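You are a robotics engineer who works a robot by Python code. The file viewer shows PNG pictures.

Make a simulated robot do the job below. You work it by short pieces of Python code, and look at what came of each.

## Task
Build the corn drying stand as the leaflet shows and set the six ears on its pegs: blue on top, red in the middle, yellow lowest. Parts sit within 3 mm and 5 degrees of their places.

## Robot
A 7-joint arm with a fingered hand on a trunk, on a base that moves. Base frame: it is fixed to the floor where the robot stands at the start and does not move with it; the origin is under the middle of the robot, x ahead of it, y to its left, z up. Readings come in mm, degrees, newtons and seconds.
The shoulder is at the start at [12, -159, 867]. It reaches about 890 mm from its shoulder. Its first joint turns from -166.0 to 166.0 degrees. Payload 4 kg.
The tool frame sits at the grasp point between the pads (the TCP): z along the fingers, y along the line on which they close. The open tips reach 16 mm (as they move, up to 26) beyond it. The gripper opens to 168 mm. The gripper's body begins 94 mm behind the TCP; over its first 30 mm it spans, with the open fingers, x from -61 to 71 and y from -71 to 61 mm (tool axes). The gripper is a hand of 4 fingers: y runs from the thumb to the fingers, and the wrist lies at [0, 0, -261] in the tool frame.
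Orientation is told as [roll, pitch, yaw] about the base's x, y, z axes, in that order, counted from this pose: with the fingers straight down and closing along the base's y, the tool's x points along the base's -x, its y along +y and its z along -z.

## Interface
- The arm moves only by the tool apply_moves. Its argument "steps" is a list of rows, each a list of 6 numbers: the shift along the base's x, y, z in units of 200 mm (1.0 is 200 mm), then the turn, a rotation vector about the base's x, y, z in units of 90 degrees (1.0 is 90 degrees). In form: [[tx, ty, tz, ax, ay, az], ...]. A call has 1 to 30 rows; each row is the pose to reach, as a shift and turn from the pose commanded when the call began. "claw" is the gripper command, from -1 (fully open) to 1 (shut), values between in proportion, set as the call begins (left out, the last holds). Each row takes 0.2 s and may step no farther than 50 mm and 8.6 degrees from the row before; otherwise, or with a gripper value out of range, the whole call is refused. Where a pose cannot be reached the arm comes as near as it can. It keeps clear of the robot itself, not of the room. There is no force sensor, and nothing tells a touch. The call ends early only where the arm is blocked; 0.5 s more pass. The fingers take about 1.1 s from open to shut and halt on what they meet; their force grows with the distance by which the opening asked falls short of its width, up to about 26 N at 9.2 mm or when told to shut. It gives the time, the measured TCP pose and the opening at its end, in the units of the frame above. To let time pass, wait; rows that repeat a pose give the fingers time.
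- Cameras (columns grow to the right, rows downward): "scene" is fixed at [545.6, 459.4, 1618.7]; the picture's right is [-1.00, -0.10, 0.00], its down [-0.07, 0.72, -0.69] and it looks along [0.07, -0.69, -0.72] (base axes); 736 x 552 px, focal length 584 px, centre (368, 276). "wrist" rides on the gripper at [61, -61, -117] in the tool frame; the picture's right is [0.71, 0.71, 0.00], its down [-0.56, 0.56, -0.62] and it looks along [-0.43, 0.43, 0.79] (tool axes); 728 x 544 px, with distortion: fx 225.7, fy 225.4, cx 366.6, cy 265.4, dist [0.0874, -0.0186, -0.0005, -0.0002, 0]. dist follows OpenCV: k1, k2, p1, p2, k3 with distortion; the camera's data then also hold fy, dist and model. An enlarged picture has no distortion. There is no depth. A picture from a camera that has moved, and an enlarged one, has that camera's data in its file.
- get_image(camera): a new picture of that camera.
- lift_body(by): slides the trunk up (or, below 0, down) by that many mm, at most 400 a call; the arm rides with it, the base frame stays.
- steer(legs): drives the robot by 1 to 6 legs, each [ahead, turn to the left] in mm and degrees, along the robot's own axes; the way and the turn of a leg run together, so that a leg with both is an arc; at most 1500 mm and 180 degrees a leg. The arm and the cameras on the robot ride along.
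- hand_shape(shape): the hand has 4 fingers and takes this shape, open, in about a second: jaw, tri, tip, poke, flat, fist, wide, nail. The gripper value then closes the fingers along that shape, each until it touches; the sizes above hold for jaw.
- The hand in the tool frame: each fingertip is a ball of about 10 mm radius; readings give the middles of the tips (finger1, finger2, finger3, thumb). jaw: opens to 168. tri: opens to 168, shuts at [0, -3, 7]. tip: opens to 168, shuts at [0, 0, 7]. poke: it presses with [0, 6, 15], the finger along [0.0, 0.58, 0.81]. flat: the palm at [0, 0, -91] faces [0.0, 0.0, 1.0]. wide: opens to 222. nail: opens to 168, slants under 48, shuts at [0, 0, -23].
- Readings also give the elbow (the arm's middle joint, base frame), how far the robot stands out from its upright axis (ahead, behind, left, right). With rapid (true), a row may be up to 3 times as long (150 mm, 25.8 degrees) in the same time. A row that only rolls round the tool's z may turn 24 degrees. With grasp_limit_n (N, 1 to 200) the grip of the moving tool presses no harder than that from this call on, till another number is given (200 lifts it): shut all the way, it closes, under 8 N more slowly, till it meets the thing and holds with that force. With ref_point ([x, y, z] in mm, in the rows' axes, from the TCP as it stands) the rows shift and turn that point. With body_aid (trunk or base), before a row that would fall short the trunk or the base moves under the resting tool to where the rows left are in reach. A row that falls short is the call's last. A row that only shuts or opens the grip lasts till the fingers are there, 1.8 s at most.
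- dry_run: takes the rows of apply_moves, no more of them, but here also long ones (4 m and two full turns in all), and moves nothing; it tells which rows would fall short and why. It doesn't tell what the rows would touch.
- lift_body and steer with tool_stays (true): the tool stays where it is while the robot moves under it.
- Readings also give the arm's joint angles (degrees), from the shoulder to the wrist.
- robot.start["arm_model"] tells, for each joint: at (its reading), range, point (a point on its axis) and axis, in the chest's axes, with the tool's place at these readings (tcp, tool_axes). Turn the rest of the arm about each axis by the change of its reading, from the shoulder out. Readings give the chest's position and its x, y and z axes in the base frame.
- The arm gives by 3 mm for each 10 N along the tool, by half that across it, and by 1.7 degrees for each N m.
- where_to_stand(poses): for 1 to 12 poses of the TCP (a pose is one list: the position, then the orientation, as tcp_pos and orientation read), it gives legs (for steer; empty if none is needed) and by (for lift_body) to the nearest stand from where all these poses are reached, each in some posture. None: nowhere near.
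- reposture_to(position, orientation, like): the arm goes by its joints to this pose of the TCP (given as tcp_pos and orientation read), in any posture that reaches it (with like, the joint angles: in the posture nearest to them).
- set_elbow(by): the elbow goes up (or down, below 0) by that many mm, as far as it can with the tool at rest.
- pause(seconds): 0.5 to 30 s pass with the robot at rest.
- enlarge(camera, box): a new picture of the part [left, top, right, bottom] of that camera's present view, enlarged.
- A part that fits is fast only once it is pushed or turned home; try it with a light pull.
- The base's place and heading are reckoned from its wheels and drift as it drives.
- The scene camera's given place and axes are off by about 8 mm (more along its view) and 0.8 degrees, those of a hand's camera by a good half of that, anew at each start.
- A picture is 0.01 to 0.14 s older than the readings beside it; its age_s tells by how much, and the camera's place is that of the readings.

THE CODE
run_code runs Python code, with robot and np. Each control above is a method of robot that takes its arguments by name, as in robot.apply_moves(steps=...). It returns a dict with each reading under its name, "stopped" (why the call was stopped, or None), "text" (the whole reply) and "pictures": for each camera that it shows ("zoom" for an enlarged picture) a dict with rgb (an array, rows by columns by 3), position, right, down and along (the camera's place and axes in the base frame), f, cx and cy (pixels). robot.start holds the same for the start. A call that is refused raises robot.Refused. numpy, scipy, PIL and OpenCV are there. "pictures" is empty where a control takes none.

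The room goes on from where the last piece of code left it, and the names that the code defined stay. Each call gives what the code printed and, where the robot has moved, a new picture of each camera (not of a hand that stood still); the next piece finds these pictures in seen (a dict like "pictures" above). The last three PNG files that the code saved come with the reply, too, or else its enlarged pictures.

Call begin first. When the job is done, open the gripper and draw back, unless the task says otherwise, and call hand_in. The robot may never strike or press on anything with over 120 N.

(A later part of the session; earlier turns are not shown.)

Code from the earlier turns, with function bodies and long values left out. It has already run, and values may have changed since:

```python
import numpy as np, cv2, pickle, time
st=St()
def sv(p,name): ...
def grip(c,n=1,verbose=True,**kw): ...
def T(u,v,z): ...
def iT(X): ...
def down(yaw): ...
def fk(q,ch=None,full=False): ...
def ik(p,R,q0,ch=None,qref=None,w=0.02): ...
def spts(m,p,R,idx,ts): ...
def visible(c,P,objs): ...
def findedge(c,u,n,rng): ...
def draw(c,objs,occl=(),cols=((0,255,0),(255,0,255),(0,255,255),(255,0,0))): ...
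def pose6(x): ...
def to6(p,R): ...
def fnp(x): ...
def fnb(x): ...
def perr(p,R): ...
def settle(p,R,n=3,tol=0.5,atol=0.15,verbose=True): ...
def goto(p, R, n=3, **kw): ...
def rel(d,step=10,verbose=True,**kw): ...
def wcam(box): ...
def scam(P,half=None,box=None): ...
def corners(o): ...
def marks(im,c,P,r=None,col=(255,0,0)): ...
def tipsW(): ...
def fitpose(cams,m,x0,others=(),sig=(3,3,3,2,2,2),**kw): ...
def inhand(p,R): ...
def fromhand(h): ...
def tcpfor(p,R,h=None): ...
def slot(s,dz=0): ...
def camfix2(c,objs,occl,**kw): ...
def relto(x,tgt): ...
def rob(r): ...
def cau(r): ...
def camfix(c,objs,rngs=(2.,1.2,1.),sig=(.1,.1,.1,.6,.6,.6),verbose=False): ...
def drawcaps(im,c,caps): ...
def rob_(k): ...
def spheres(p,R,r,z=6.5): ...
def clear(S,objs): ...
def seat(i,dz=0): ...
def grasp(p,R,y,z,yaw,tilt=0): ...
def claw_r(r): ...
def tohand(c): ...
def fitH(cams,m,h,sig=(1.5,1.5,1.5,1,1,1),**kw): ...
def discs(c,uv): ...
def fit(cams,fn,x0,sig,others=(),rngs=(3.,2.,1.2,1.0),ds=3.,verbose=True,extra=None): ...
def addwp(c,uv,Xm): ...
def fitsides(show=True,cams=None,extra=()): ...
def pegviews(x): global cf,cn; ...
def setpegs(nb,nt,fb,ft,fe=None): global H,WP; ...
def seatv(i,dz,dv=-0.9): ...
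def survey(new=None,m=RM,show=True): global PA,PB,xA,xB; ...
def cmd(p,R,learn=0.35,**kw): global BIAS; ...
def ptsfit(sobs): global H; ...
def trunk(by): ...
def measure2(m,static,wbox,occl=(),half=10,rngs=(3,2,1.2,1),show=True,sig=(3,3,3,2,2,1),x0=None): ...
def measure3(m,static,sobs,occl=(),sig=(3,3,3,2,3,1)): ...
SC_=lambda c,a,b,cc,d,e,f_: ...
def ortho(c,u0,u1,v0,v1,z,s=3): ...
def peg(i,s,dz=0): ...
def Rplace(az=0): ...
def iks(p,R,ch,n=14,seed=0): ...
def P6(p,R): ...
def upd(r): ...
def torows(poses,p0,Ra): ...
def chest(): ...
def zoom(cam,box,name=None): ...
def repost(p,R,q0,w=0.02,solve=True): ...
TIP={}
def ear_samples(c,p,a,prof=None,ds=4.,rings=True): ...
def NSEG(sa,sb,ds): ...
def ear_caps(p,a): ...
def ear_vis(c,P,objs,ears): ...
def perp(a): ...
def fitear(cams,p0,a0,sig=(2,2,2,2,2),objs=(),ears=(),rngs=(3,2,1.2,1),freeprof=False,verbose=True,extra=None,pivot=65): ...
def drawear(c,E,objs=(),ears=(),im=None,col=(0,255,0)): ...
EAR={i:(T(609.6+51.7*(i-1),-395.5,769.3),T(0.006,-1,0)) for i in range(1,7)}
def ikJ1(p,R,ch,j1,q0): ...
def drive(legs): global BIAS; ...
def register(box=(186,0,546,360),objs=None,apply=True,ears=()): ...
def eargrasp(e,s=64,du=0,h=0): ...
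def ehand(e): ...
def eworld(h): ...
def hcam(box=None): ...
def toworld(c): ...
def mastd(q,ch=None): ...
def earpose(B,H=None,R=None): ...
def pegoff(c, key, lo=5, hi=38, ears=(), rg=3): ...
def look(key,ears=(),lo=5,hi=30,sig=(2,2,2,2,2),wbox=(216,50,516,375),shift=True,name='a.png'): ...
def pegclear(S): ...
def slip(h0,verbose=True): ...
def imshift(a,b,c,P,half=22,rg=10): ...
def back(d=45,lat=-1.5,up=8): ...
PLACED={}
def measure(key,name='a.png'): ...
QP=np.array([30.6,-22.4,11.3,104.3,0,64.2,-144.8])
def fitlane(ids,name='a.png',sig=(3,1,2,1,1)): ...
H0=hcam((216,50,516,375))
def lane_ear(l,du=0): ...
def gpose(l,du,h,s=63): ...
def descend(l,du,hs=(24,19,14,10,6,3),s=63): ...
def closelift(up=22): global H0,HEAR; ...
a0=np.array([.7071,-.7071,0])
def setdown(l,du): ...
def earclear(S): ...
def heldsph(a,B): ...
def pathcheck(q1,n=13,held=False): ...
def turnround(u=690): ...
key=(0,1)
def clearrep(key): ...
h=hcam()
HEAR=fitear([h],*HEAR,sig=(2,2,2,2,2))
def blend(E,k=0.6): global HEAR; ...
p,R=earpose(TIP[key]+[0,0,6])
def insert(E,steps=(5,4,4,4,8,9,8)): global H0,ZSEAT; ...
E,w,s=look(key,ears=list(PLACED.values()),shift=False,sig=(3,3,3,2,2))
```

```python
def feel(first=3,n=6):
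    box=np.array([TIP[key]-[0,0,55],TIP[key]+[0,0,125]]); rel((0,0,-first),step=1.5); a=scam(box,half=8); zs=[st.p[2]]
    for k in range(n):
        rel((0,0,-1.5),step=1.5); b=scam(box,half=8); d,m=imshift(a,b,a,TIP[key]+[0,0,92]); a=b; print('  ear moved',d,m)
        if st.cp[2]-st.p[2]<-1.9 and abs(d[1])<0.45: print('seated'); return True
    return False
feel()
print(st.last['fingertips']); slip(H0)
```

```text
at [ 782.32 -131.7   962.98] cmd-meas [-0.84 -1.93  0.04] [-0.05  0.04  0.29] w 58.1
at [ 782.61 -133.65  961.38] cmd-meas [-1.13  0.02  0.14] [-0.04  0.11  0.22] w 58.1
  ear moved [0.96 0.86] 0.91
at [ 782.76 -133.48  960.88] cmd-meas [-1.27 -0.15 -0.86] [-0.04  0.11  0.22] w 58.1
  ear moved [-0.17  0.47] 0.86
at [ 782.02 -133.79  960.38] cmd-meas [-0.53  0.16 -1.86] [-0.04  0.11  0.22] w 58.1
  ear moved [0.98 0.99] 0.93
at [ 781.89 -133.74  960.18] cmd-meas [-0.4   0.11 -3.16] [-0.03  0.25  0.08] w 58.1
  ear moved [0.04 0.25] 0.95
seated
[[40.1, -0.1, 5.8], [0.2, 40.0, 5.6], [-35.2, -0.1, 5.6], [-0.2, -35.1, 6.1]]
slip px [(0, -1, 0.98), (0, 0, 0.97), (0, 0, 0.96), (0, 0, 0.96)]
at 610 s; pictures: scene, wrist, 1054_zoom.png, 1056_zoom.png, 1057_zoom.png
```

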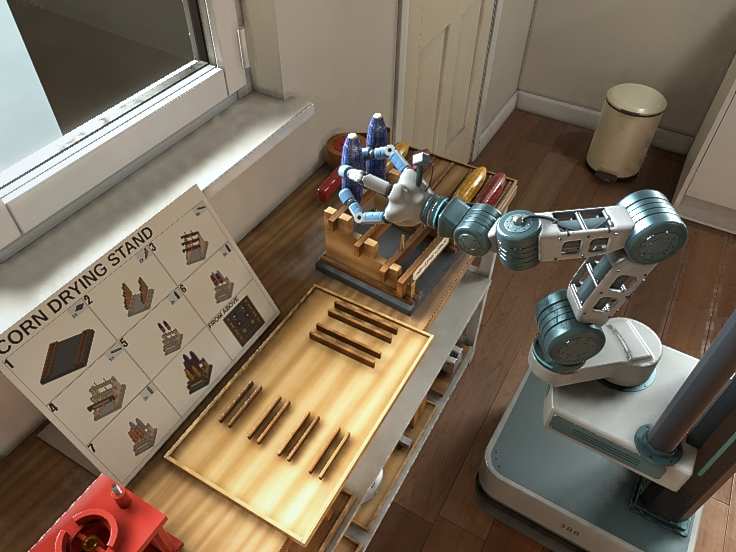

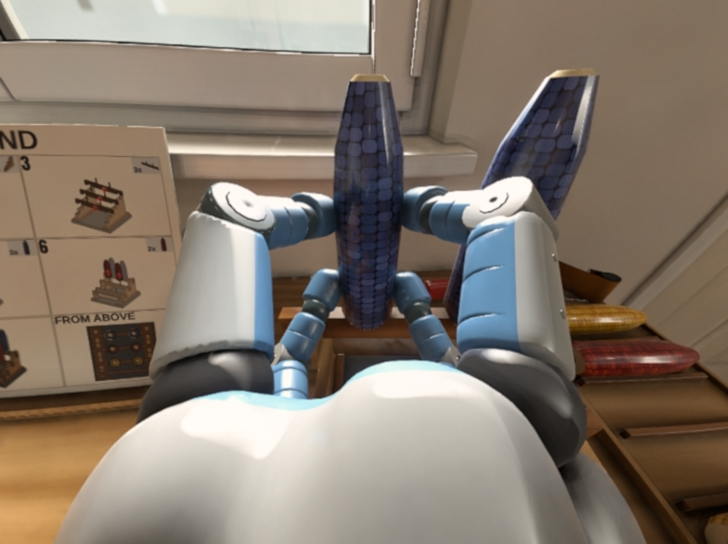

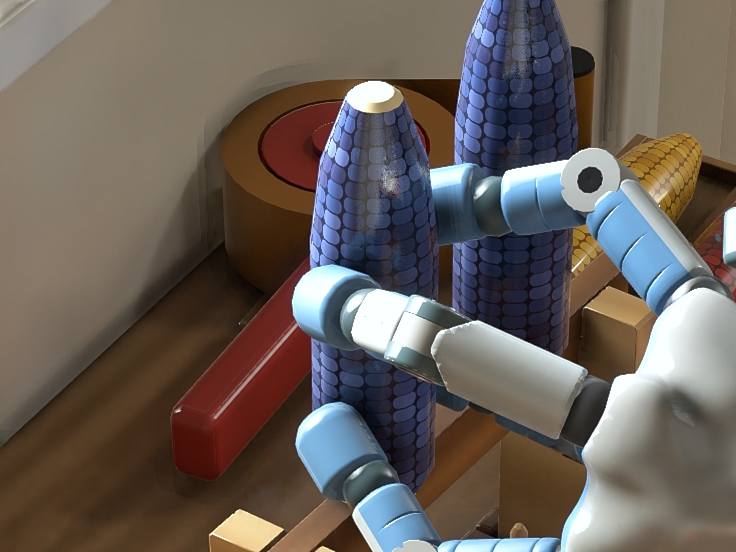

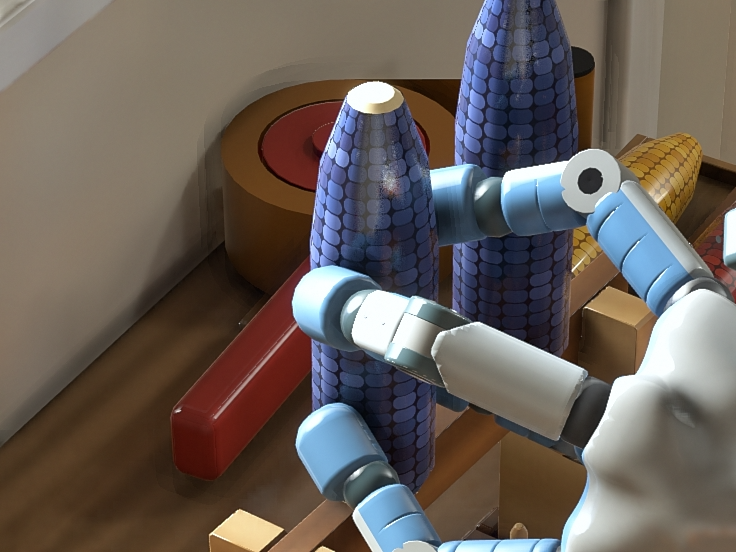

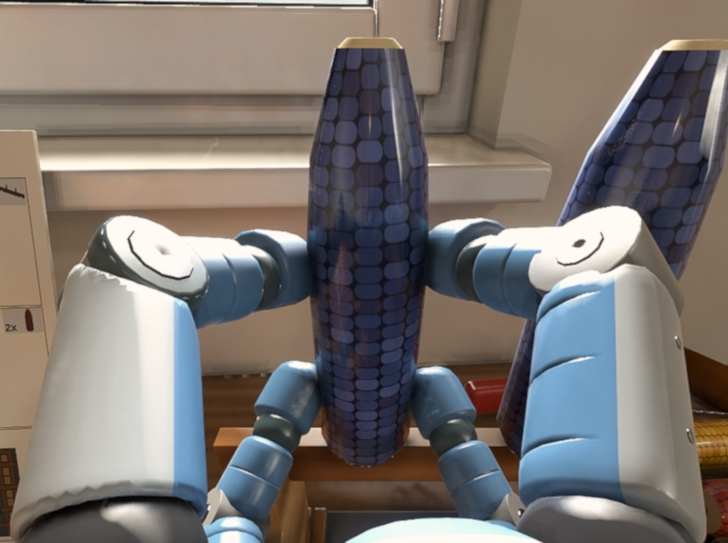

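```python
def release():
    rel((0,0,2.3),step=2); grip(claw_r(46),n=2); grip(claw_r(52),n=2); sv(hcam((216,50,516,375)),'a.png')
release()
```

```text
at [ 780.63 -134.6   959.58] cmd-meas [ 0.86  0.97 -0.26] [-0.05  0.04  0.09] w 58.1
t=612.2 pos [ 663.7 -436.3  961.8] ori [-91.   45.1  62. ] w 75.3 stop=None [[46.8, 0.5, 6.5], [-0.3, 47.1, 5.2], [-47.0, 0.6, 5.7], [0.1, -46.3, 6.3]]
t=612.9 pos [ 663.7 -436.3  961.8] ori [-91.   45.1  62. ] w 85.8 stop=None [[51.7, 0.0, 6.1], [0.0, 51.5, 7.7], [-51.9, 0.3, 8.0], [0.1, -52.4, 6.6]]
at 613 s; pictures: scene, wrist, a.png
```

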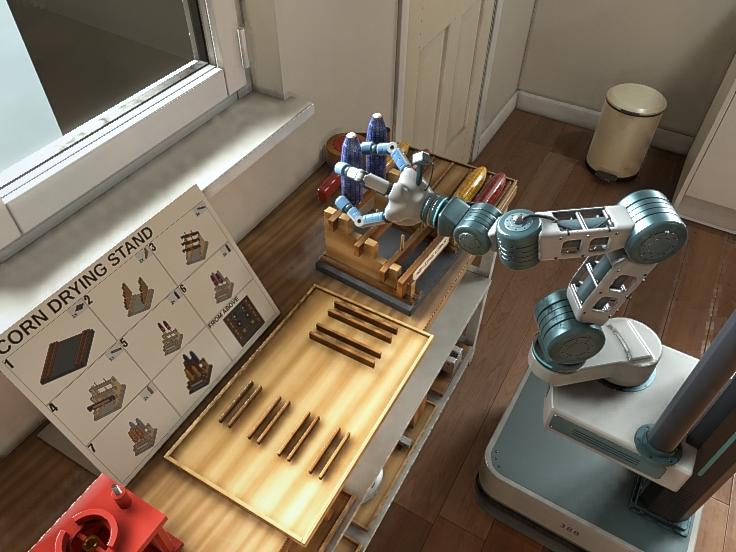

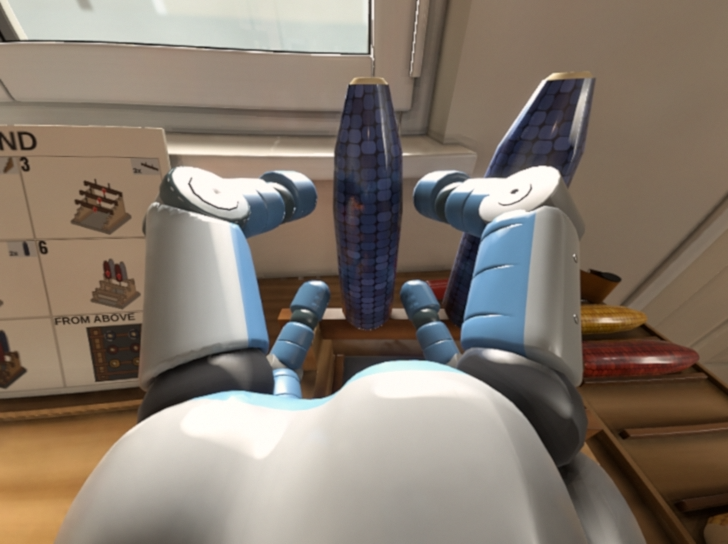

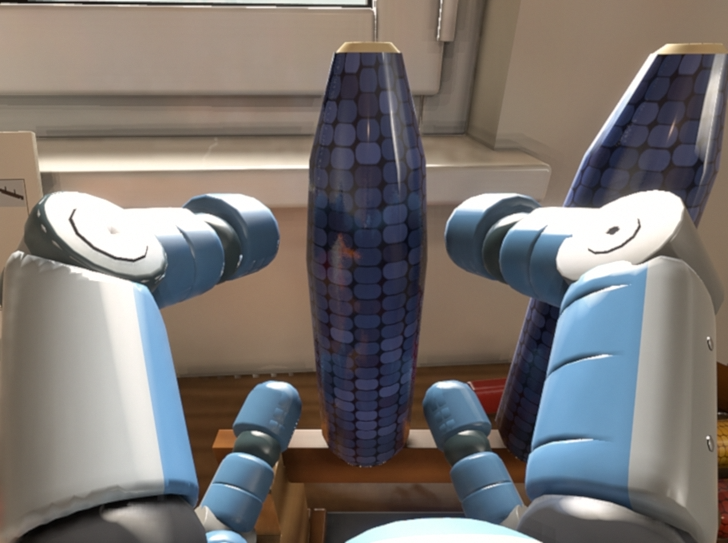

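```python
back(48,lat=-1,up=25)
PLACED[key]=measure(key)
EAR.pop(3)
trunk(320)
pv=T(690,-470,1120); q1,e=ik(pv,down(45),QP); print(q1.round(),e); pathcheck(q1)
```

```text
at [ 735.43 -129.15  984.98] [-1.91 -2.22 -0.66] [-49.6, 8.5, -30.8, 127.6, 43.9, -5.6, 139.5]
wristfix [-1.69  0.18  0.09]
earfit [ 0.25 -0.34 -1.01  0.66  0.03] [(87, 0.33), (71, 0.17)]
butt-seat [ 0.53 -0.31 -1.  ] tilt deg [-0.28  0.59]
trunk [ 734.21 -129.34 1304.58] cmd-meas [-0.68 -2.02 -0.26] None
[  30.  -18.    9.   74.    0.   98. -149.] 0.011794626923577732
[[ 734  762  784  800  810  815  814  807  794  776  752  724  690]
 [-128 -147 -168 -191 -216 -242 -270 -300 -332 -365 -399 -434 -470]
 [1305 1280 1255 1231 1209 1188 1170 1154 1141 1131 1124 1120 1120]
 [1239 1204 1183 1169 1157 1130 1113 1106 1100 1091 1090 1094 1100]
 [ 192  148  122  100   94   61   58   56   65   92  110  158  194]
 [ 167  183  202  222  243  265  287  309  331  352  372  392  411]]
at 621 s; pictures: scene, wrist, a.png
```

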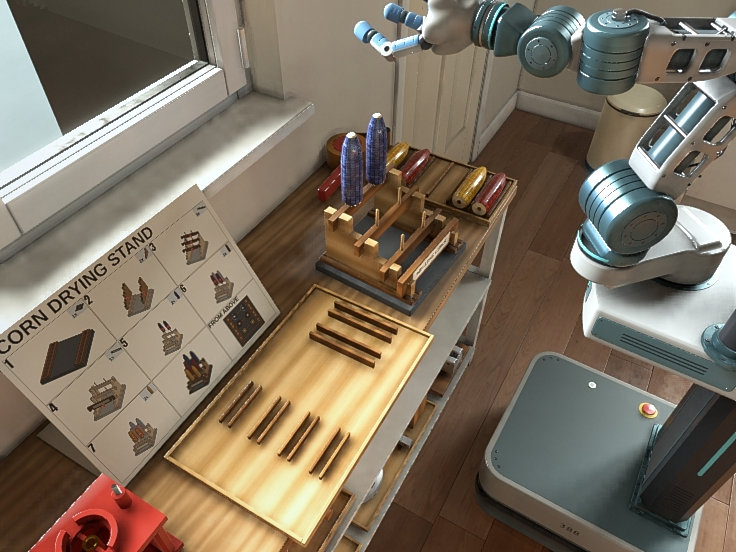

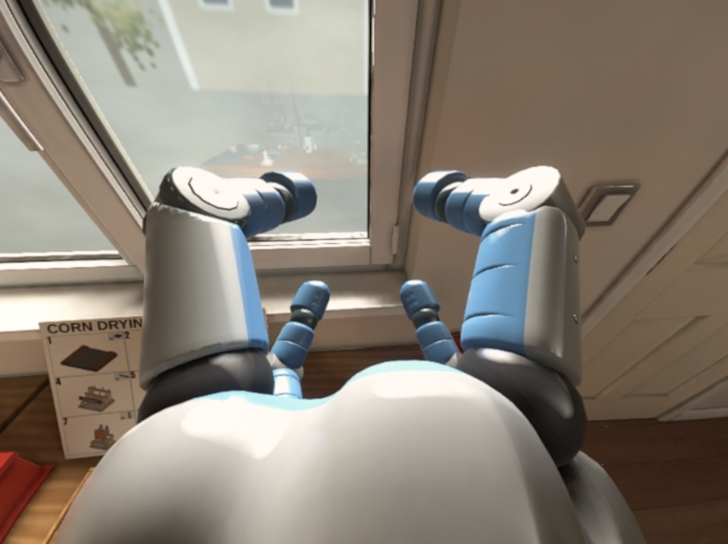

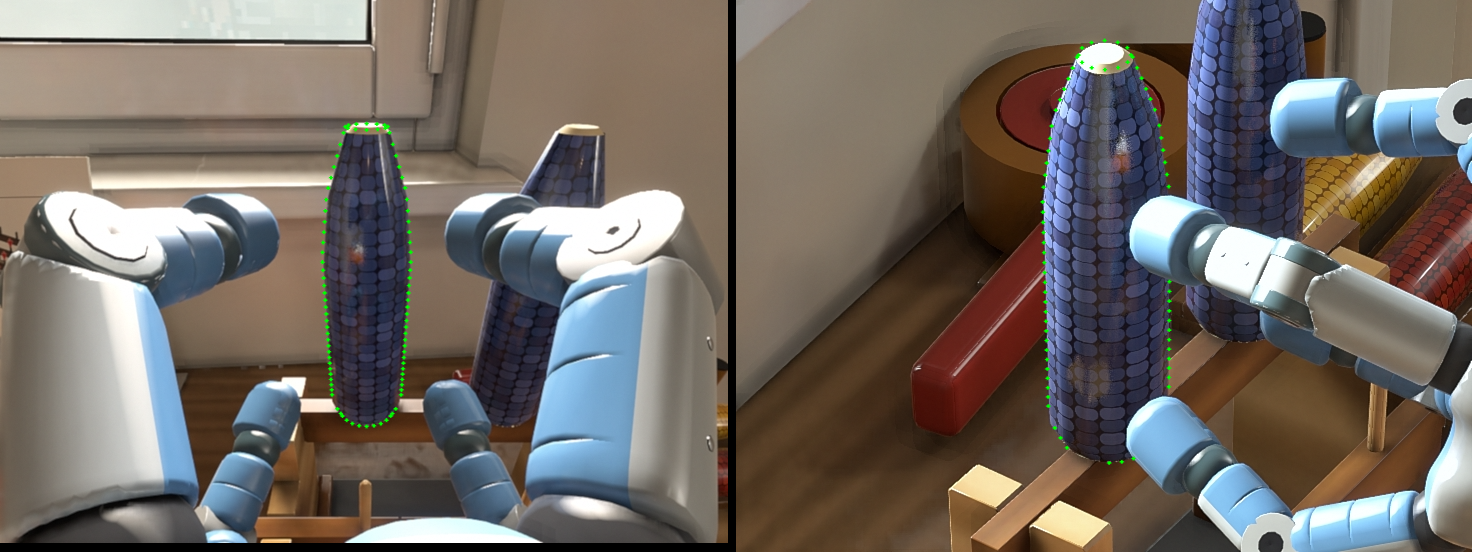

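```python
def topick():
    cmd(T(740,-260,st.p[2]+50),Rplace(),step=25)
    pv=T(690,-470,1120); q1,e=ik(pv,down(45),QP); pathcheck(q1); repost(pv,down(45),q1); grip(claw_r(44))
topick()
cmd(T(750,-470,900),down(45.3),step=30); cmd(*gpose(5,-7,60),step=25); cmd(*gpose(5,-7,36),step=12)
o=fitlane([4,5],sig=(4,1,2,1,1))
```

```text
at [ 740.68 -259.06 1356.38] target-meas [-0.68 -0.94 -1.8 ] [0.1  0.06 0.36] w 85.8
[[ 742  760  774  783  788  789  786  778  767  752  734  713  690]
 [-259 -270 -284 -299 -315 -332 -350 -369 -388 -408 -429 -449 -470]
 [1357 1333 1308 1283 1259 1234 1212 1190 1171 1154 1140 1128 1120]
 [1291 1258 1236 1222 1206 1175 1155 1142 1130 1114 1106 1102 1100]
 [ 236  201  182  178  146  135  138  122  134  139  148  179  194]
 [ 186  198  213  229  247  266  286  306  327  348  369  390  411]]
ik [  30.  -18.    9.   73.    0.   98. -149.] 0.0
at [ 689.5  -469.37 1120.68] [30.6, -18.7, 9.1, 72.7, -1.5, 98.1, -147.1] [ 0.5  -0.63 -0.68] None
t=628.7 pos [ 447.5 -708.4 1120.9] ori [-0.2  0.1 21.9] w 68.7 stop=None [[43.9, -0.3, 7.5], [0.2, 43.1, 7.4], [-45.2, -0.6, 6.9], [0.0, -43.8, 6.5]]
at [ 748.69 -469.16  898.38] target-meas [ 1.31 -0.84  1.62] [ 0.   -0.14  0.13] w 68.8
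at [ 813.39 -457.67  833.38] target-meas [-2.78 -2.    0.69] [ 0.   -0.14  0.13] w 68.8
at [ 811.4  -459.62  809.68] target-meas [-0.78 -0.06  0.39] [ 0.07 -0.07  0.13] w 68.8
earfit [-0.97  0.48 -0.07  0.03 -0.5 ] [(86, 0.15)]
4 [ 813.81 -396.6   766.95] [ 0. -1. -0.] mid [ 814.09 -460.6   766.88]
earfit [ 0.65  0.19 -0.95 -0.23 -0.2 ] [(53, 0.1)]
5 [ 873.59 -395.35  767.59] [ 0.01 -1.   -0.01] mid [ 874.16 -459.35  767.18]
at 634 s; pictures: scene, wrist, a.png
```

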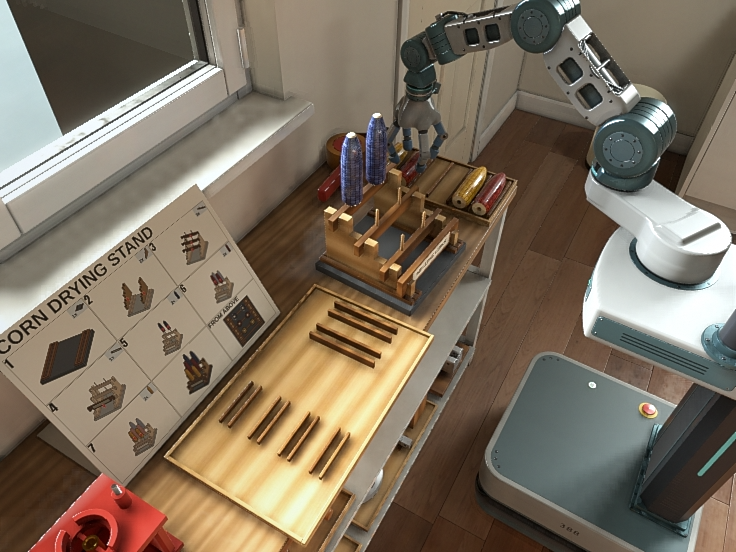

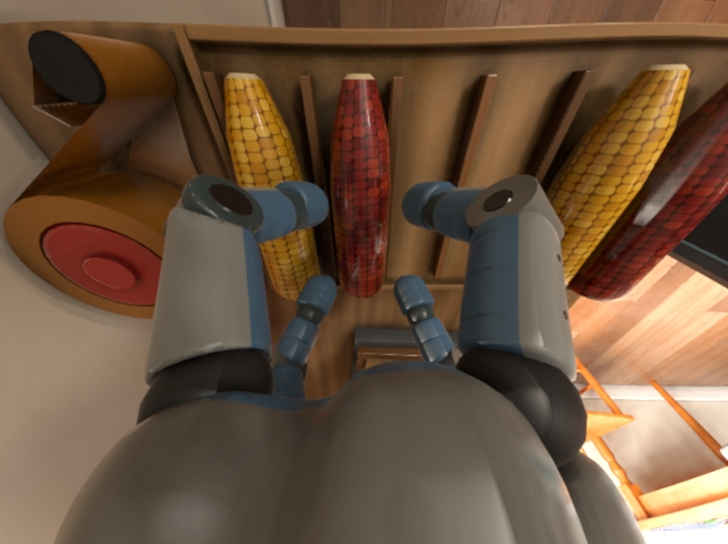

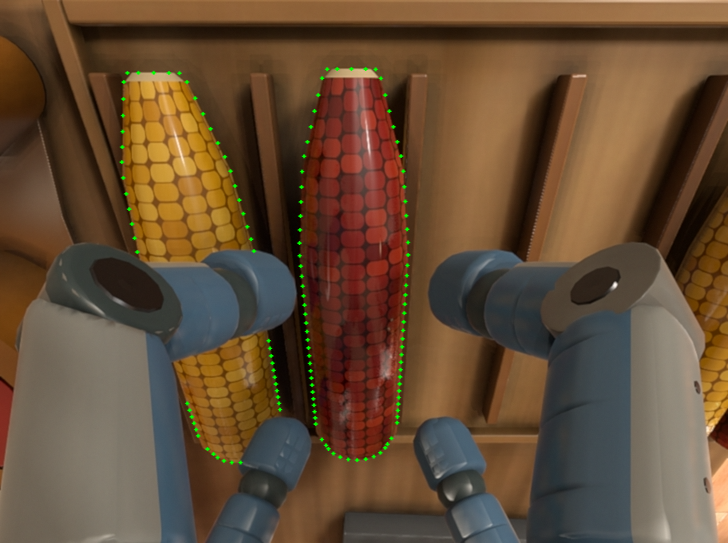

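```python
def pickup(l,du,hs=(22,14,9,6,3),s=63.7,prior=(-47,43,10.)):
    global HEAR
    if descend(l,du,hs=hs,s=s) and closelift(30):
        h=hcam(); HEAR=fitear([h],np.array(prior,float),a0,sig=(3,3,3,2,2)); print(HEAR); e=eworld(HEAR); print(iT(e[0]),iT(e[1])); sv(drawear(h,[HEAR]),'a.png')
pickup(5,-7)
```

```text
at [ 810.52 -460.86  797.68] target-meas [ 0.1   0.49 -1.62] [ 0.07 -0.07  0.13] w 68.8
at [ 809.98 -462.4   787.38] target-meas [0.64 2.02 0.68] [0.   0.   0.13] w 68.8
at [ 810.74 -462.4   783.88] target-meas [-0.12  2.02 -0.82] [0.14 0.14 0.23] w 68.7
at [ 810.86 -462.67  780.88] target-meas [-0.24  2.3  -0.82] [0.07 0.21 0.23] w 70.9
at [ 810.25 -461.52  778.18] target-meas [ 0.37  1.14 -1.12] [0.14 0.28 0.23] w 69.1
[[43.9, -0.3, 7.5], [0.2, 43.1, 7.4], [-44.7, -0.4, 6.9], [-0.1, -45.0, 7.7]]
t=639.9 pos [ 560.  -749.6  777.4] ori [ 0.  0. 22.] w 62.9 stop=None [[34.2, 1.1, 7.0], [0.5, 34.0, 7.5], [-46.0, -0.6, 5.9], [-0.1, -45.0, 7.7]]
[[32.3, 0.1, 6.1], [0.5, 33.6, 6.5], [-43.2, -0.5, 5.9], [0.3, -42.5, 4.6]] 62.8
at [ 810.21 -462.19  782.28] cmd-meas [-0.55  0.5  -0.29] [0.   0.   0.33] w 62.8
slip px [(0, 0, 1.0), (0, 0, 1.0), (0, 0, 0.99), (0, 0, 0.98)]
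[[32.3, 0.1, 6.1], [0.5, 33.6, 6.5], [-43.2, -0.5, 5.9], [0.3, -42.5, 4.6]]
at [ 809.85 -463.11  807.78] cmd-meas [-0.18  1.42 -0.79] [0.   0.   0.33] w 62.8
slip px [(0, 0, 0.99), (0, 0, 0.99), (0, 0, 0.95), (0, 0, 0.69)]
[[32.3, 0.1, 6.1], [0.5, 33.6, 6.5], [-43.2, -0.5, 5.9], [0.3, -42.5, 4.6]]
earfit [ 0.9  -0.16 -1.87 -0.32 -0.54] [(58, 0.15)]
(array([-49.22,  43.43,   9.55]), array([ 0.71, -0.7 ,  0.01]))
[ 813.97 -397.6   798.23] [-0.01 -1.   -0.01]
at 645 s; pictures: scene, wrist, a.png
```

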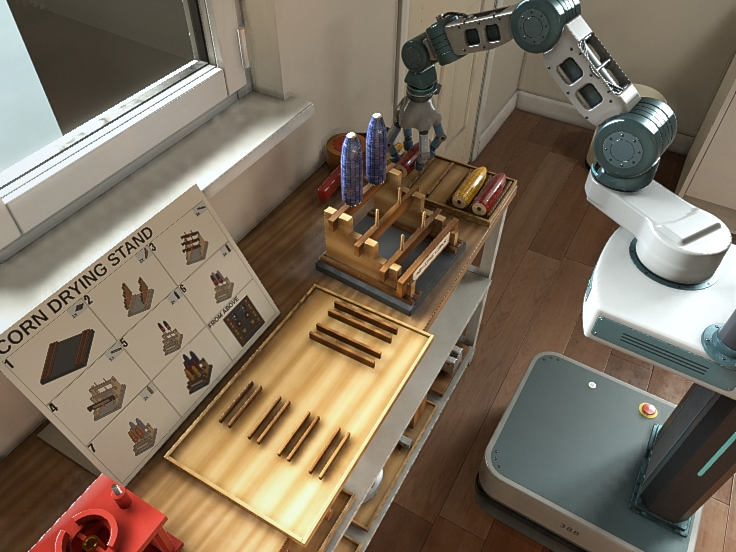

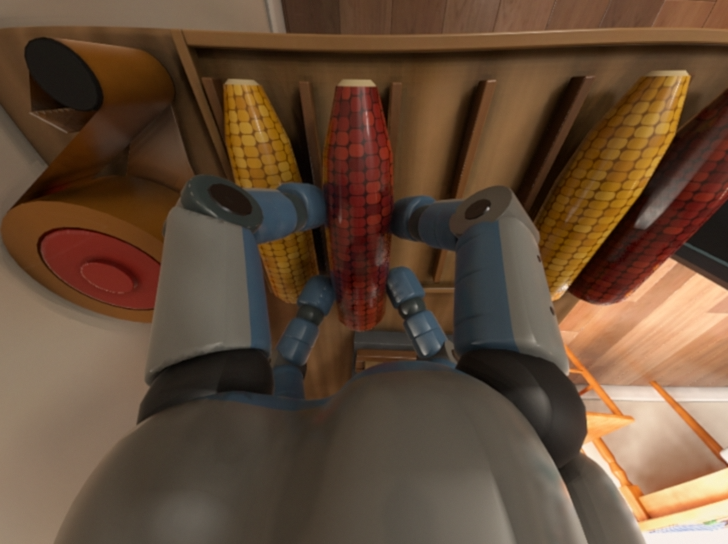

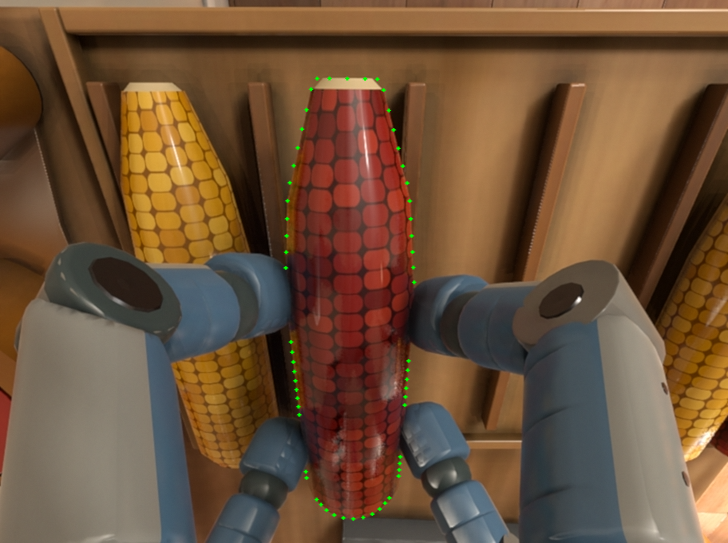

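```python
EAR.pop(4)
def tolevel(key,qg,dz=420,off=-10):
    turnround()
    pt=earpose(TIP[key]+T(off,0,dz))[0]; q1,e=ik(pt,Rplace(),np.array(qg,float)); print(q1.round(),e)
    q0=np.array(st.last['joint angles']); a,B=fk(q0+(q1-q0)*0.25); cmd(a,B,step=15,astep=4); print(st.last['joint angles'])
    pathcheck(q1,held=True); repost(pt,Rplace(),q1); print(st.last['fingertips'])
key=(1,-1); clearrep(key)
tolevel(key,[-34,9,-43,121,29,11,129])
```

```text
38 0 100 73.4 75 [33.1, 51.9]
38 0 50 36.7 37 [33.1, 51.9]
38 0 0 8.0 10 [33.1, 51.9]
38 20 5 15.3 18 [51.8, 67.4]
38 48 25 42.5 44 [78.8, 91.4]
50 0 100 70.4 73 [37.1, 46.5]
50 0 50 34.6 35 [37.1, 46.5]
50 0 0 10.3 18 [37.3, 46.7]
50 20 5 17.9 25 [55.0, 63.0]
50 48 25 42.2 42 [81.3, 87.9]
at [ 808.12 -464.17  879.38] target-meas [1.72 1.06 0.62] [-0.07  0.07  0.03] w 62.7
at [ 691.25 -470.9   981.08] target-meas [-1.25  0.9  -1.08] [-0.07  0.07  0.03] w 62.7
at [ 688.79 -472.28  980.38] target-meas [ 1.21  2.28 -0.38] [ 0.09 -0.04 -0.17] w 62.7
at [ 689.71 -470.36  979.98] target-meas [0.29 0.36 0.02] [-0.29  0.13 -0.17] w 62.3
at [ 689.11 -468.45  980.58] target-meas [ 0.89 -1.55 -0.58] [-0.15  0.17  0.03] w 62.3
at [ 690.47 -469.6   980.78] target-meas [-0.47 -0.4  -0.78] [ 0.05  0.28 -0.27] w 62.6
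at [ 688.96 -470.14 1101.78] target-meas [ 1.04  0.14 -1.78] [ 0.05  0.28 -0.37] w 62.6
[1.3, 24.0, 8.4, 77.8, 0.8, 93.6, 116.9] [[32.3, 0.1, 6.1], [0.0, 32.7, 6.1], [-42.4, -0.1, 5.7], [0.3, -42.5, 4.6]]
slip px [(1, 1, 0.57), (0, 0, 0.8), (-10, -14, 0.54), (5, -2, 0.39)]
[-36.  10. -43. 115.  29.  16. 126.] 0.002017437303271856
at [ 747.13 -397.38 1147.88] target-meas [0.63 0.31 1.29] [0.06 0.05 0.16] w 62.6
[0.0, 5.5, -5.5, 88.4, 18.2, 73.6, 116.0]
[[ 748  757  764  768  771  771  769  764  757  748  736  722  705]
 [-398 -381 -365 -348 -331 -314 -298 -282 -267 -253 -240 -228 -218]
 [1148 1164 1181 1200 1219 1239 1260 1282 1304 1325 1347 1368 1388]
 [1097 1108 1121 1136 1152 1169 1188 1207 1227 1248 1269 1291 1312]
 [ 135  125  119  118  122  131  140  152  167  185  206  228  251]
 [ 324  306  289  272  255  239  224  209  196  185  175  167  161]]
ik [-36.  10. -43. 115.  29.  16. 126.] 0.0
at [ 705.1  -217.62 1388.18] [-35.4, 8.4, -43.5, 115.1, 30.5, 15.9, 125.7] [ 0.27 -0.55 -0.3 ] None
[[32.3, 0.1, 6.1], [0.0, 32.7, 6.1], [-42.4, -0.1, 5.7], [0.3, -42.5, 4.6]]
at 666 s; pictures: scene, wrist, 1118_zoom.png
```

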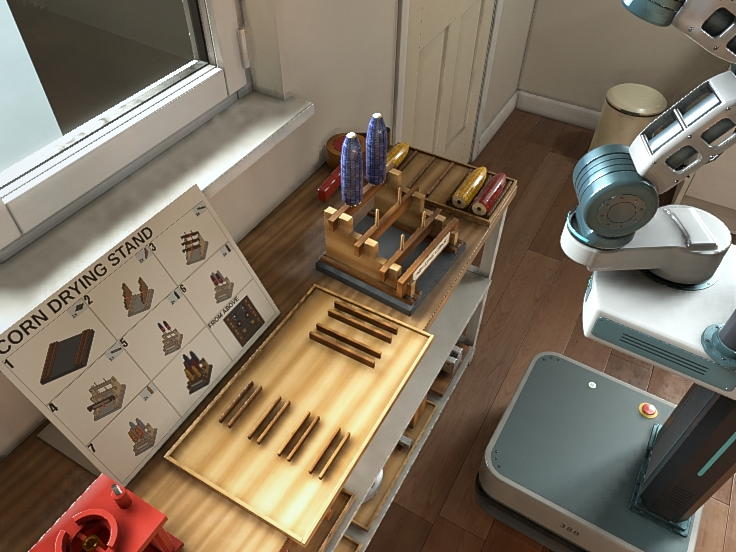

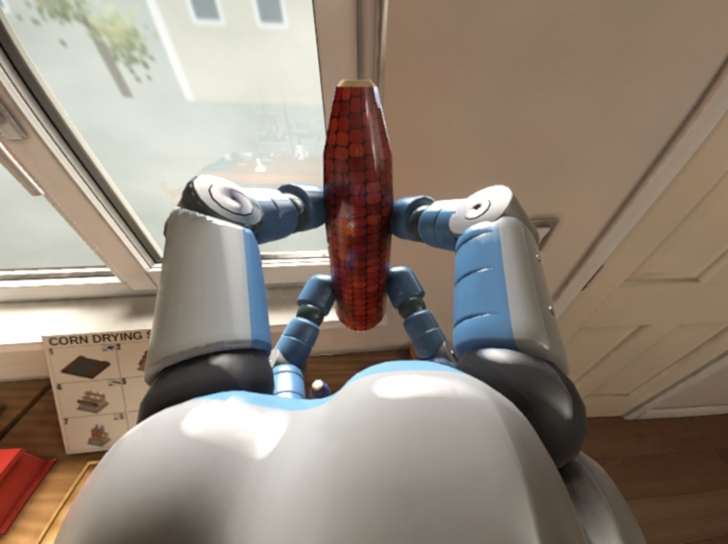

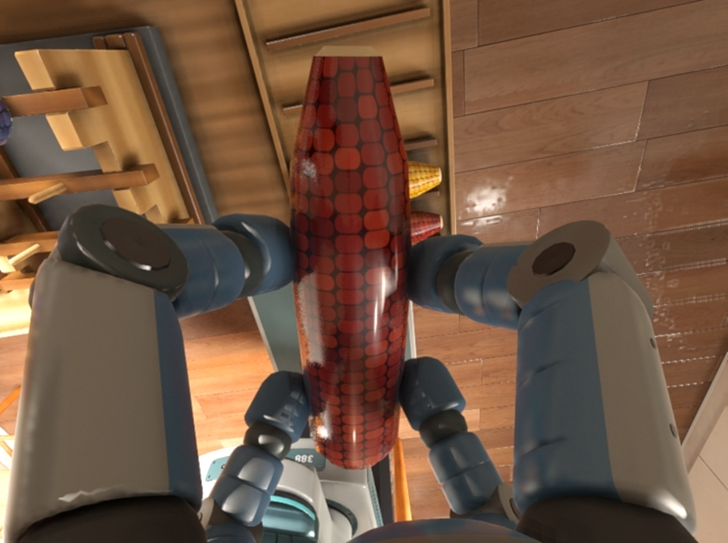

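```python
def hover(d1=-250,d2=-120):
    global HEAR,E
    trunk(d1); h=hcam(); HEAR=fitear([h],*HEAR,sig=(2,2,2,2,2)); d=iT(eworld(HEAR)[0]-TIP[key]); print(HEAR,d)
    assert -20<d[0]<2 and abs(d[1])<7 and d[2]+d2>35
    trunk(d2); p,R=earpose(TIP[key]+[0,0,25]); cmd(p,R,step=8); print(st.last['joint angles'],mastd(np.array(st.last['joint angles'])))
    E,w,s=look(key,ears=list(PLACED.values()))
hover()
```

```text
trunk [ 706.19 -218.13 1139.08] cmd-meas [-0.82 -0.03 -1.2 ] None
earfit [-0.22 -1.06 -0.57  0.37 -0.64] [(58, 0.13)]
(array([-49.18,  44.28,   9.88]), array([ 0.71, -0.71,  0.02])) [ -9.49  -0.31 170.55]
trunk [ 705.25 -216.69 1020.98] cmd-meas [ 0.12 -1.48 -3.1 ] None
at [ 714.3  -217.27  992.28] target-meas [ 0.01 -0.61  1.02] [ 0.03 -0.26  0.11] w 62.8
[-33.7, 7.6, -44.5, 122.6, 28.8, 9.5, 129.3] 166
scenefix [-0.02 -0.02  0.03  0.06  0.06  0.08]
peg in wrist: off 0.5 width 6.2
peg in scene: off -0.2 width 6.4
earfit [ 0.43  1.31 -1.38  0.66  1.04] [(63, 0.12), (71, 0.23)]
butt-tip [-0.28  0.72 22.57] axis [-0.02  0.    1.  ]  by hand [-0.31  0.55 23.93]
at 673 s; pictures: scene, wrist, a.png
```

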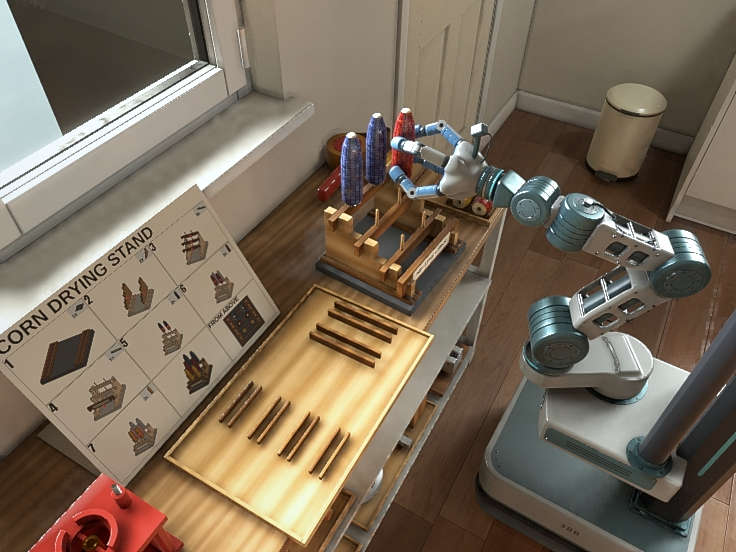

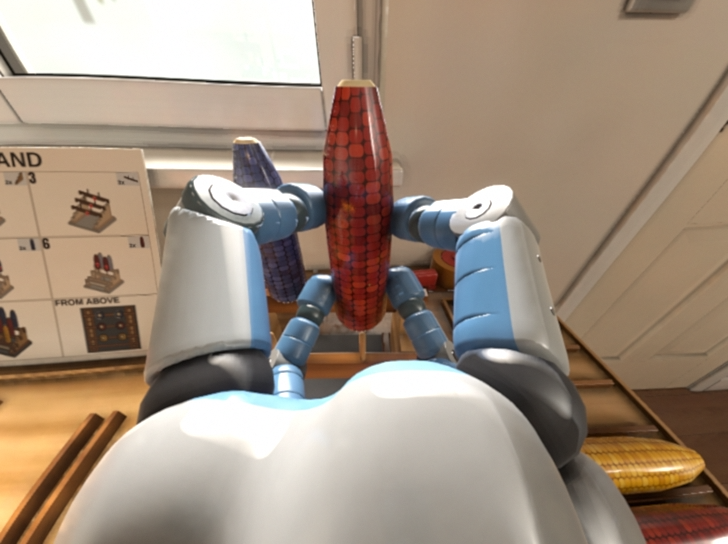

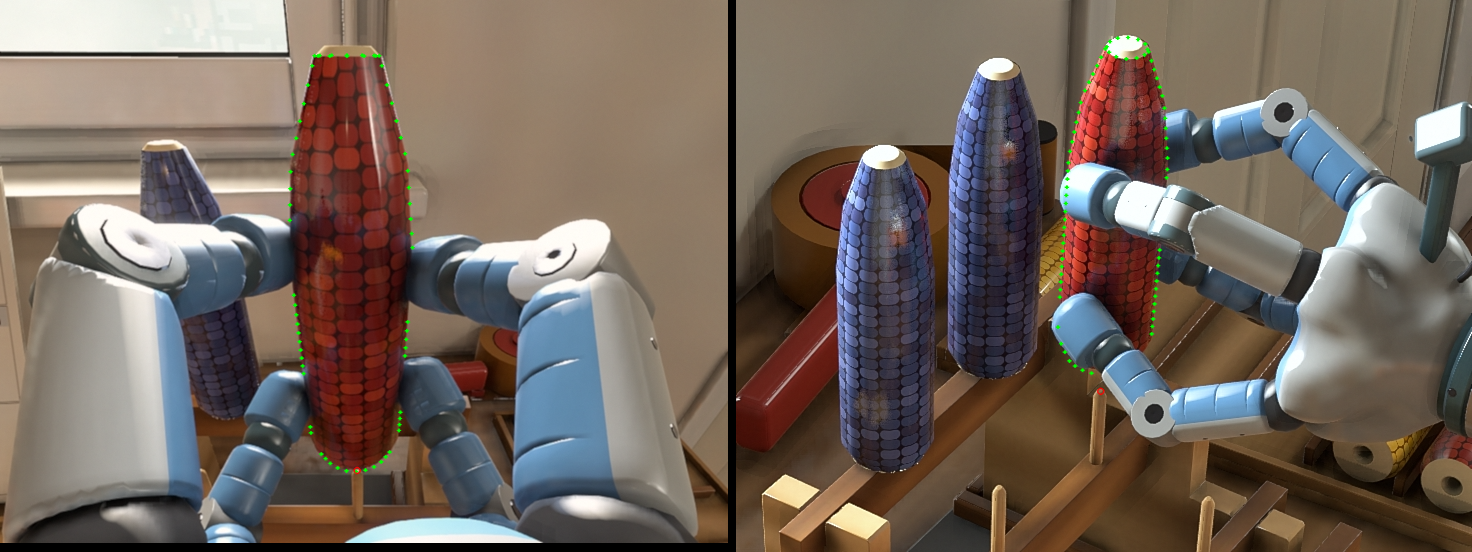

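```python
blend(E,0.7)
p,R=earpose(TIP[key]+[0,0,6]); cmd(p,R,step=7)
E,w,s=look(key,ears=list(PLACED.values()),lo=18,hi=36)
```

```text
at [ 715.76 -219.15  975.58] target-meas [-0.47  1.   -0.17] [ 0.02  0.03 -0.12] w 62.5
scenefix [-0.02 -0.01  0.05  0.07  0.05  0.06]
peg in wrist: off 0.4 width 6.4
peg in scene: off -0.4 width 6.4
earfit [ 0.07  0.99 -0.51  0.05  0.17] [(64, 0.17), (73, 0.24)]
butt-tip [-0.22 -0.9   5.67] axis [-0. -0.  1.]  by hand [ 0.5  -1.    6.18]
at 675 s; pictures: scene, wrist, a.png
```

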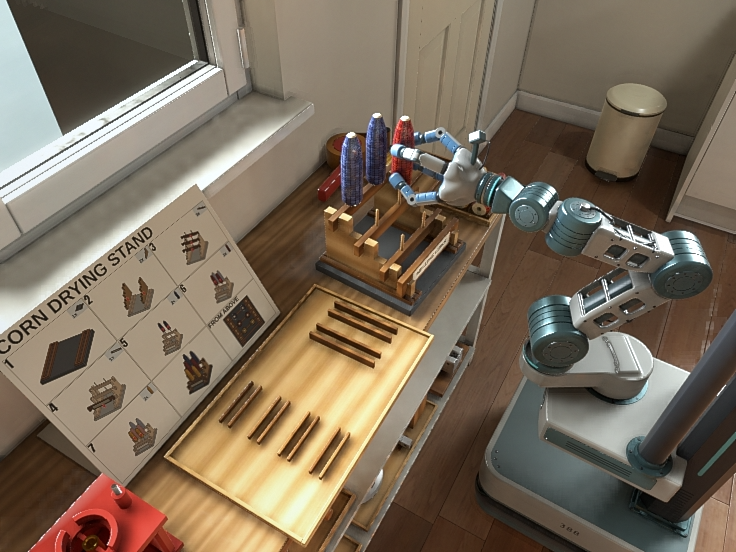

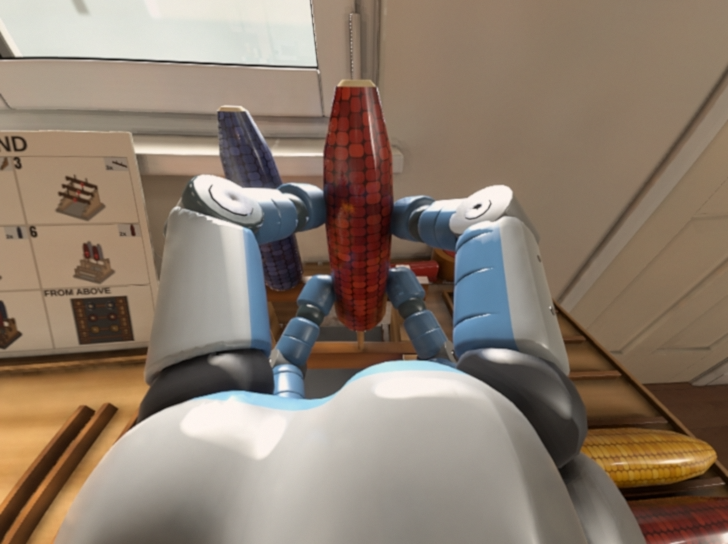

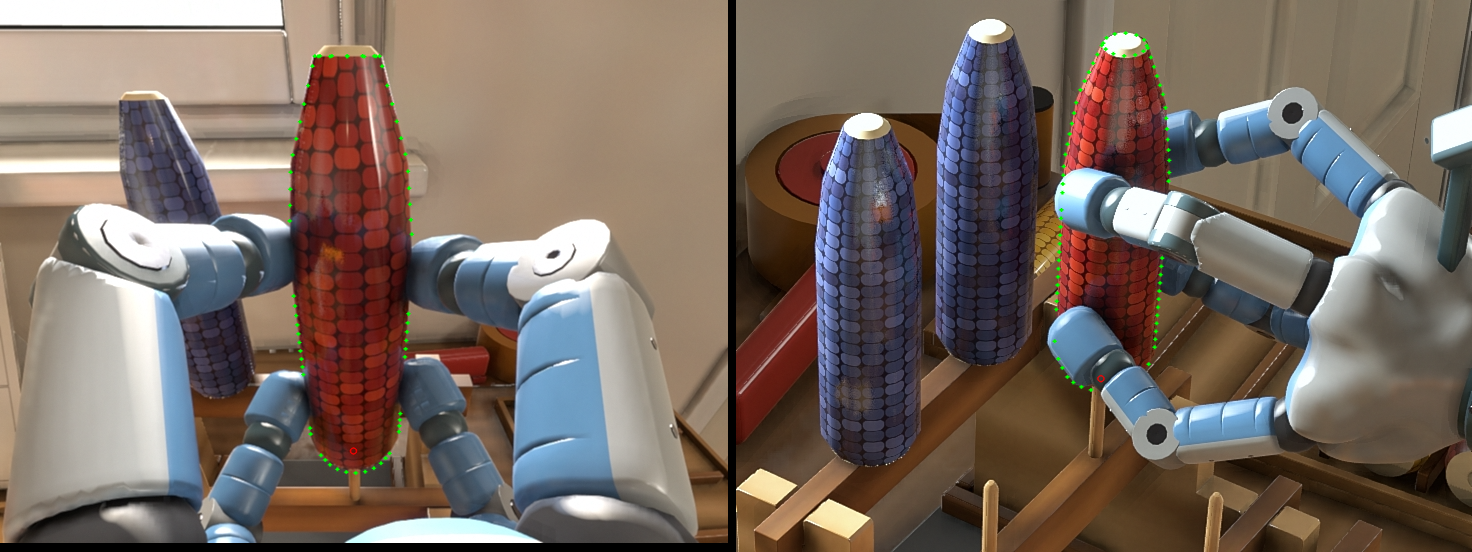

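```python
insert(E)
ok=False
if abs(st.p[2]-ZSEAT)<9:
    ok=feel(first=max(1,st.cp[2]-ZSEAT-2.5))
print(ok,st.p[2]-ZSEAT)
E,w,s=look(key,ears=list(PLACED.values()),shift=False,sig=(3,3,3,2,2))
```

```text
at [ 716.05 -218.81  975.28] cmd-meas [-0.13  0.85 -0.53] [ 0.01 -0.04 -0.15] w 62.5
at [ 715.57 -217.17  969.78] cmd-meas [ 0.36 -0.79 -0.03] [ 0.02  0.03 -0.12] w 62.5
slip px [(0, 0, 1.0), (0, 0, 0.99), (0, 0, 0.99), (0, 0, 0.98)]
at [ 715.28 -217.51  966.18] cmd-meas [ 0.64 -0.45 -0.43] [ 0.01 -0.04 -0.05] w 62.5
slip px [(0, 0, 1.0), (0, 0, 0.99), (0, 0, 0.99), (0, 0, 0.97)]
at [ 716.52 -218.39  962.18] cmd-meas [-0.6   0.43 -0.43] [ 0.01 -0.04 -0.15] w 62.5
slip px [(0, 0, 1.0), (0, 0, 0.99), (0, 0, 0.99), (0, 0, 0.96)]
at [ 716.42 -218.65  959.58] cmd-meas [-0.5   0.69 -1.83] [ 0.02  0.03 -0.12] w 62.5
slip px [(0, 0, 1.0), (0, 0, 0.99), (0, 0, 0.98), (0, 0, 0.94)]
at [ 717.32 -217.72  950.08] cmd-meas [-1.4  -0.24 -0.33] [ 0.01 -0.04 -0.05] w 62.5
slip px [(0, 0, 0.98), (0, 0, 0.98), (0, 0, 0.98), (0, 0, 0.92)]
at [ 715.6  -218.78  940.18] cmd-meas [0.32 0.82 0.57] [ 0.01 -0.04 -0.15] w 62.5
slip px [(0, 0, 0.96), (0, 0, 0.97), (0, 0, 0.97), (0, 0, 0.91)]
at [ 715.93 -218.53  933.48] cmd-meas [-0.01  0.57 -0.73] [ 0.01 -0.04 -0.05] w 62.5
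slip px [(0, 0, 0.96), (0, 0, 0.97), (0, 0, 0.96), (0, 0, 0.9)]
to seat 6.1 [[33.3, -0.6, 6.3], [0.0, 32.7, 6.1], [-42.4, -0.1, 5.7], [0.3, -42.5, 4.6]]
at [ 714.79 -218.15  930.78] cmd-meas [ 1.13  0.19 -0.87] [ 0.02  0.03 -0.12] w 62.5
at [ 716.71 -218.31  928.68] cmd-meas [-0.79  0.35 -0.27] [ 0.02  0.03 -0.12] w 62.5
  ear moved [-0.83  1.55] 0.95
at [ 715.22 -217.64  927.98] cmd-meas [ 0.7  -0.32 -1.07] [ 0.02  0.03 -0.12] w 62.5
  ear moved [0.23 0.9 ] 0.96
at [ 715.32 -218.36  926.68] cmd-meas [ 0.61  0.4  -1.27] [ 0.02  0.03 -0.12] w 62.5
  ear moved [-0.17  1.04] 0.94
at [ 715.18 -218.31  926.48] cmd-meas [ 0.74  0.35 -2.57] [ 0.02  0.11 -0.2 ] w 62.5
  ear moved [0.12 0.24] 0.95
seated
True -0.9347922872503887
scenefix [-0.02 -0.02  0.04  0.1   0.06  0.12]
earfit [-0.21  0.24 -0.43  0.08  0.15] [(65, 0.14), (71, 0.17)]
butt-tip [  0.06  -0.46 -43.34] axis [-0.  0.  1.]  by hand [  0.01  -0.15 -42.91]
at 688 s; pictures: scene, wrist, a.png
```

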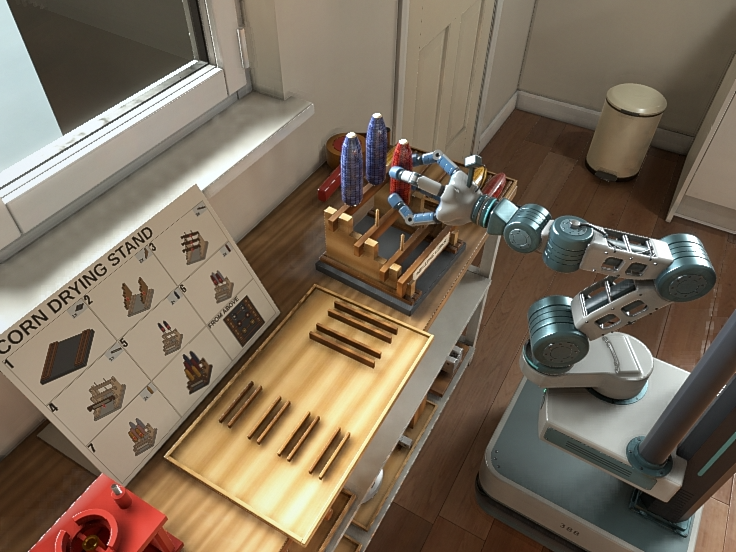

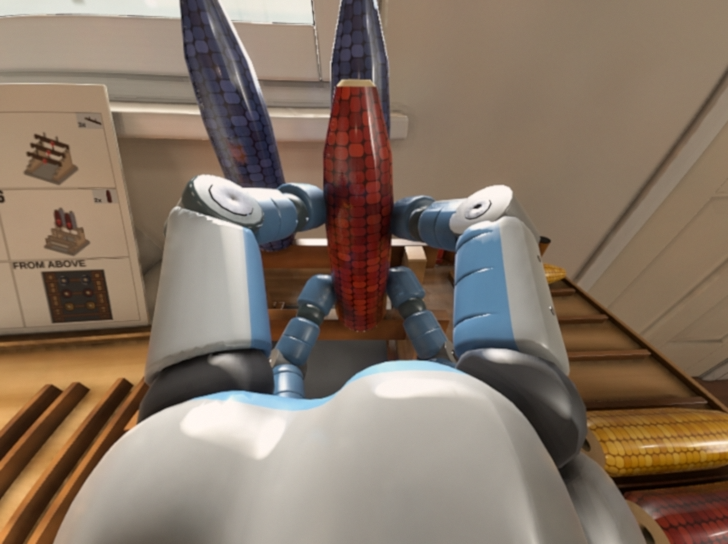

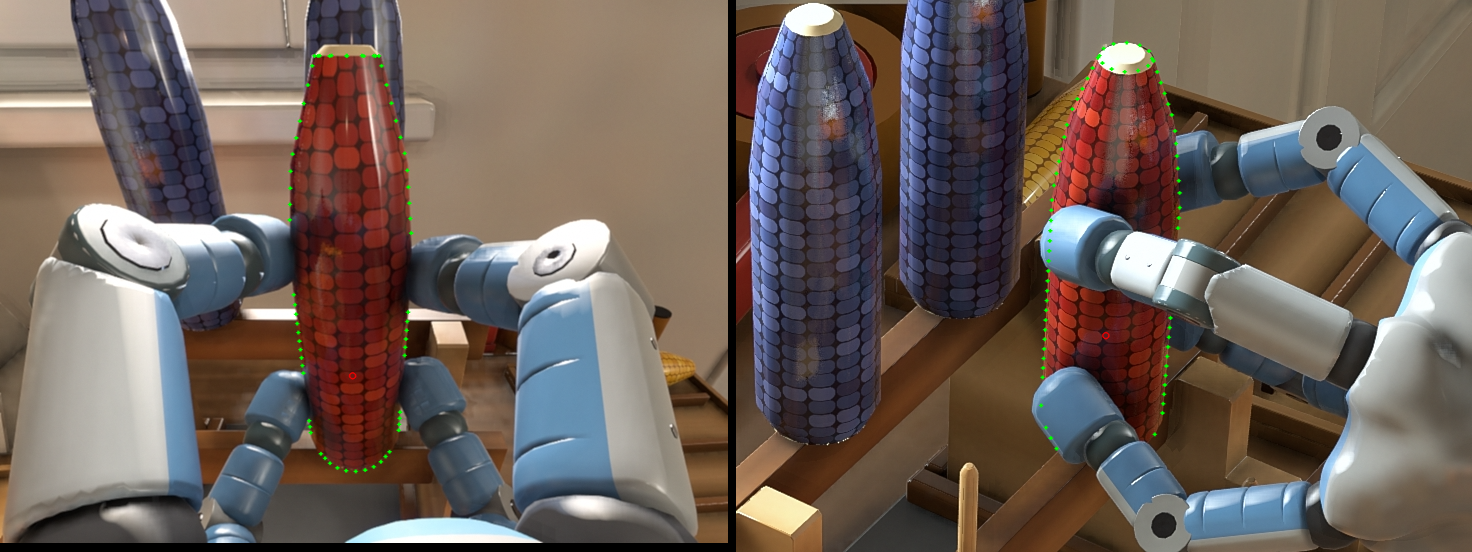

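```python
rel((0,0,2),step=2); grip(claw_r(47),n=2); grip(claw_r(53),n=2); sv(hcam((216,50,516,375)),'a.png')
```

```text
at [ 715.28 -218.27  926.58] cmd-meas [ 0.65  0.31 -0.67] [ 0.02  0.03 -0.12] w 62.5
t=690.0 pos [ 570.  -487.6  926.7] ori [-90.6  44.8  62.7] w 77.9 stop=None [[47.8, -0.4, 6.4], [-0.8, 48.8, 5.9], [-47.7, -0.4, 5.3], [0.3, -47.9, 5.7]]
t=690.7 pos [ 570.  -487.6  926.7] ori [-90.6  44.8  62.7] w 87.3 stop=None [[52.5, 0.5, 5.5], [-0.3, 51.4, 6.3], [-53.2, 0.3, 6.0], [0.2, -53.0, 6.0]]
at 691 s; pictures: scene, wrist, a.png
```

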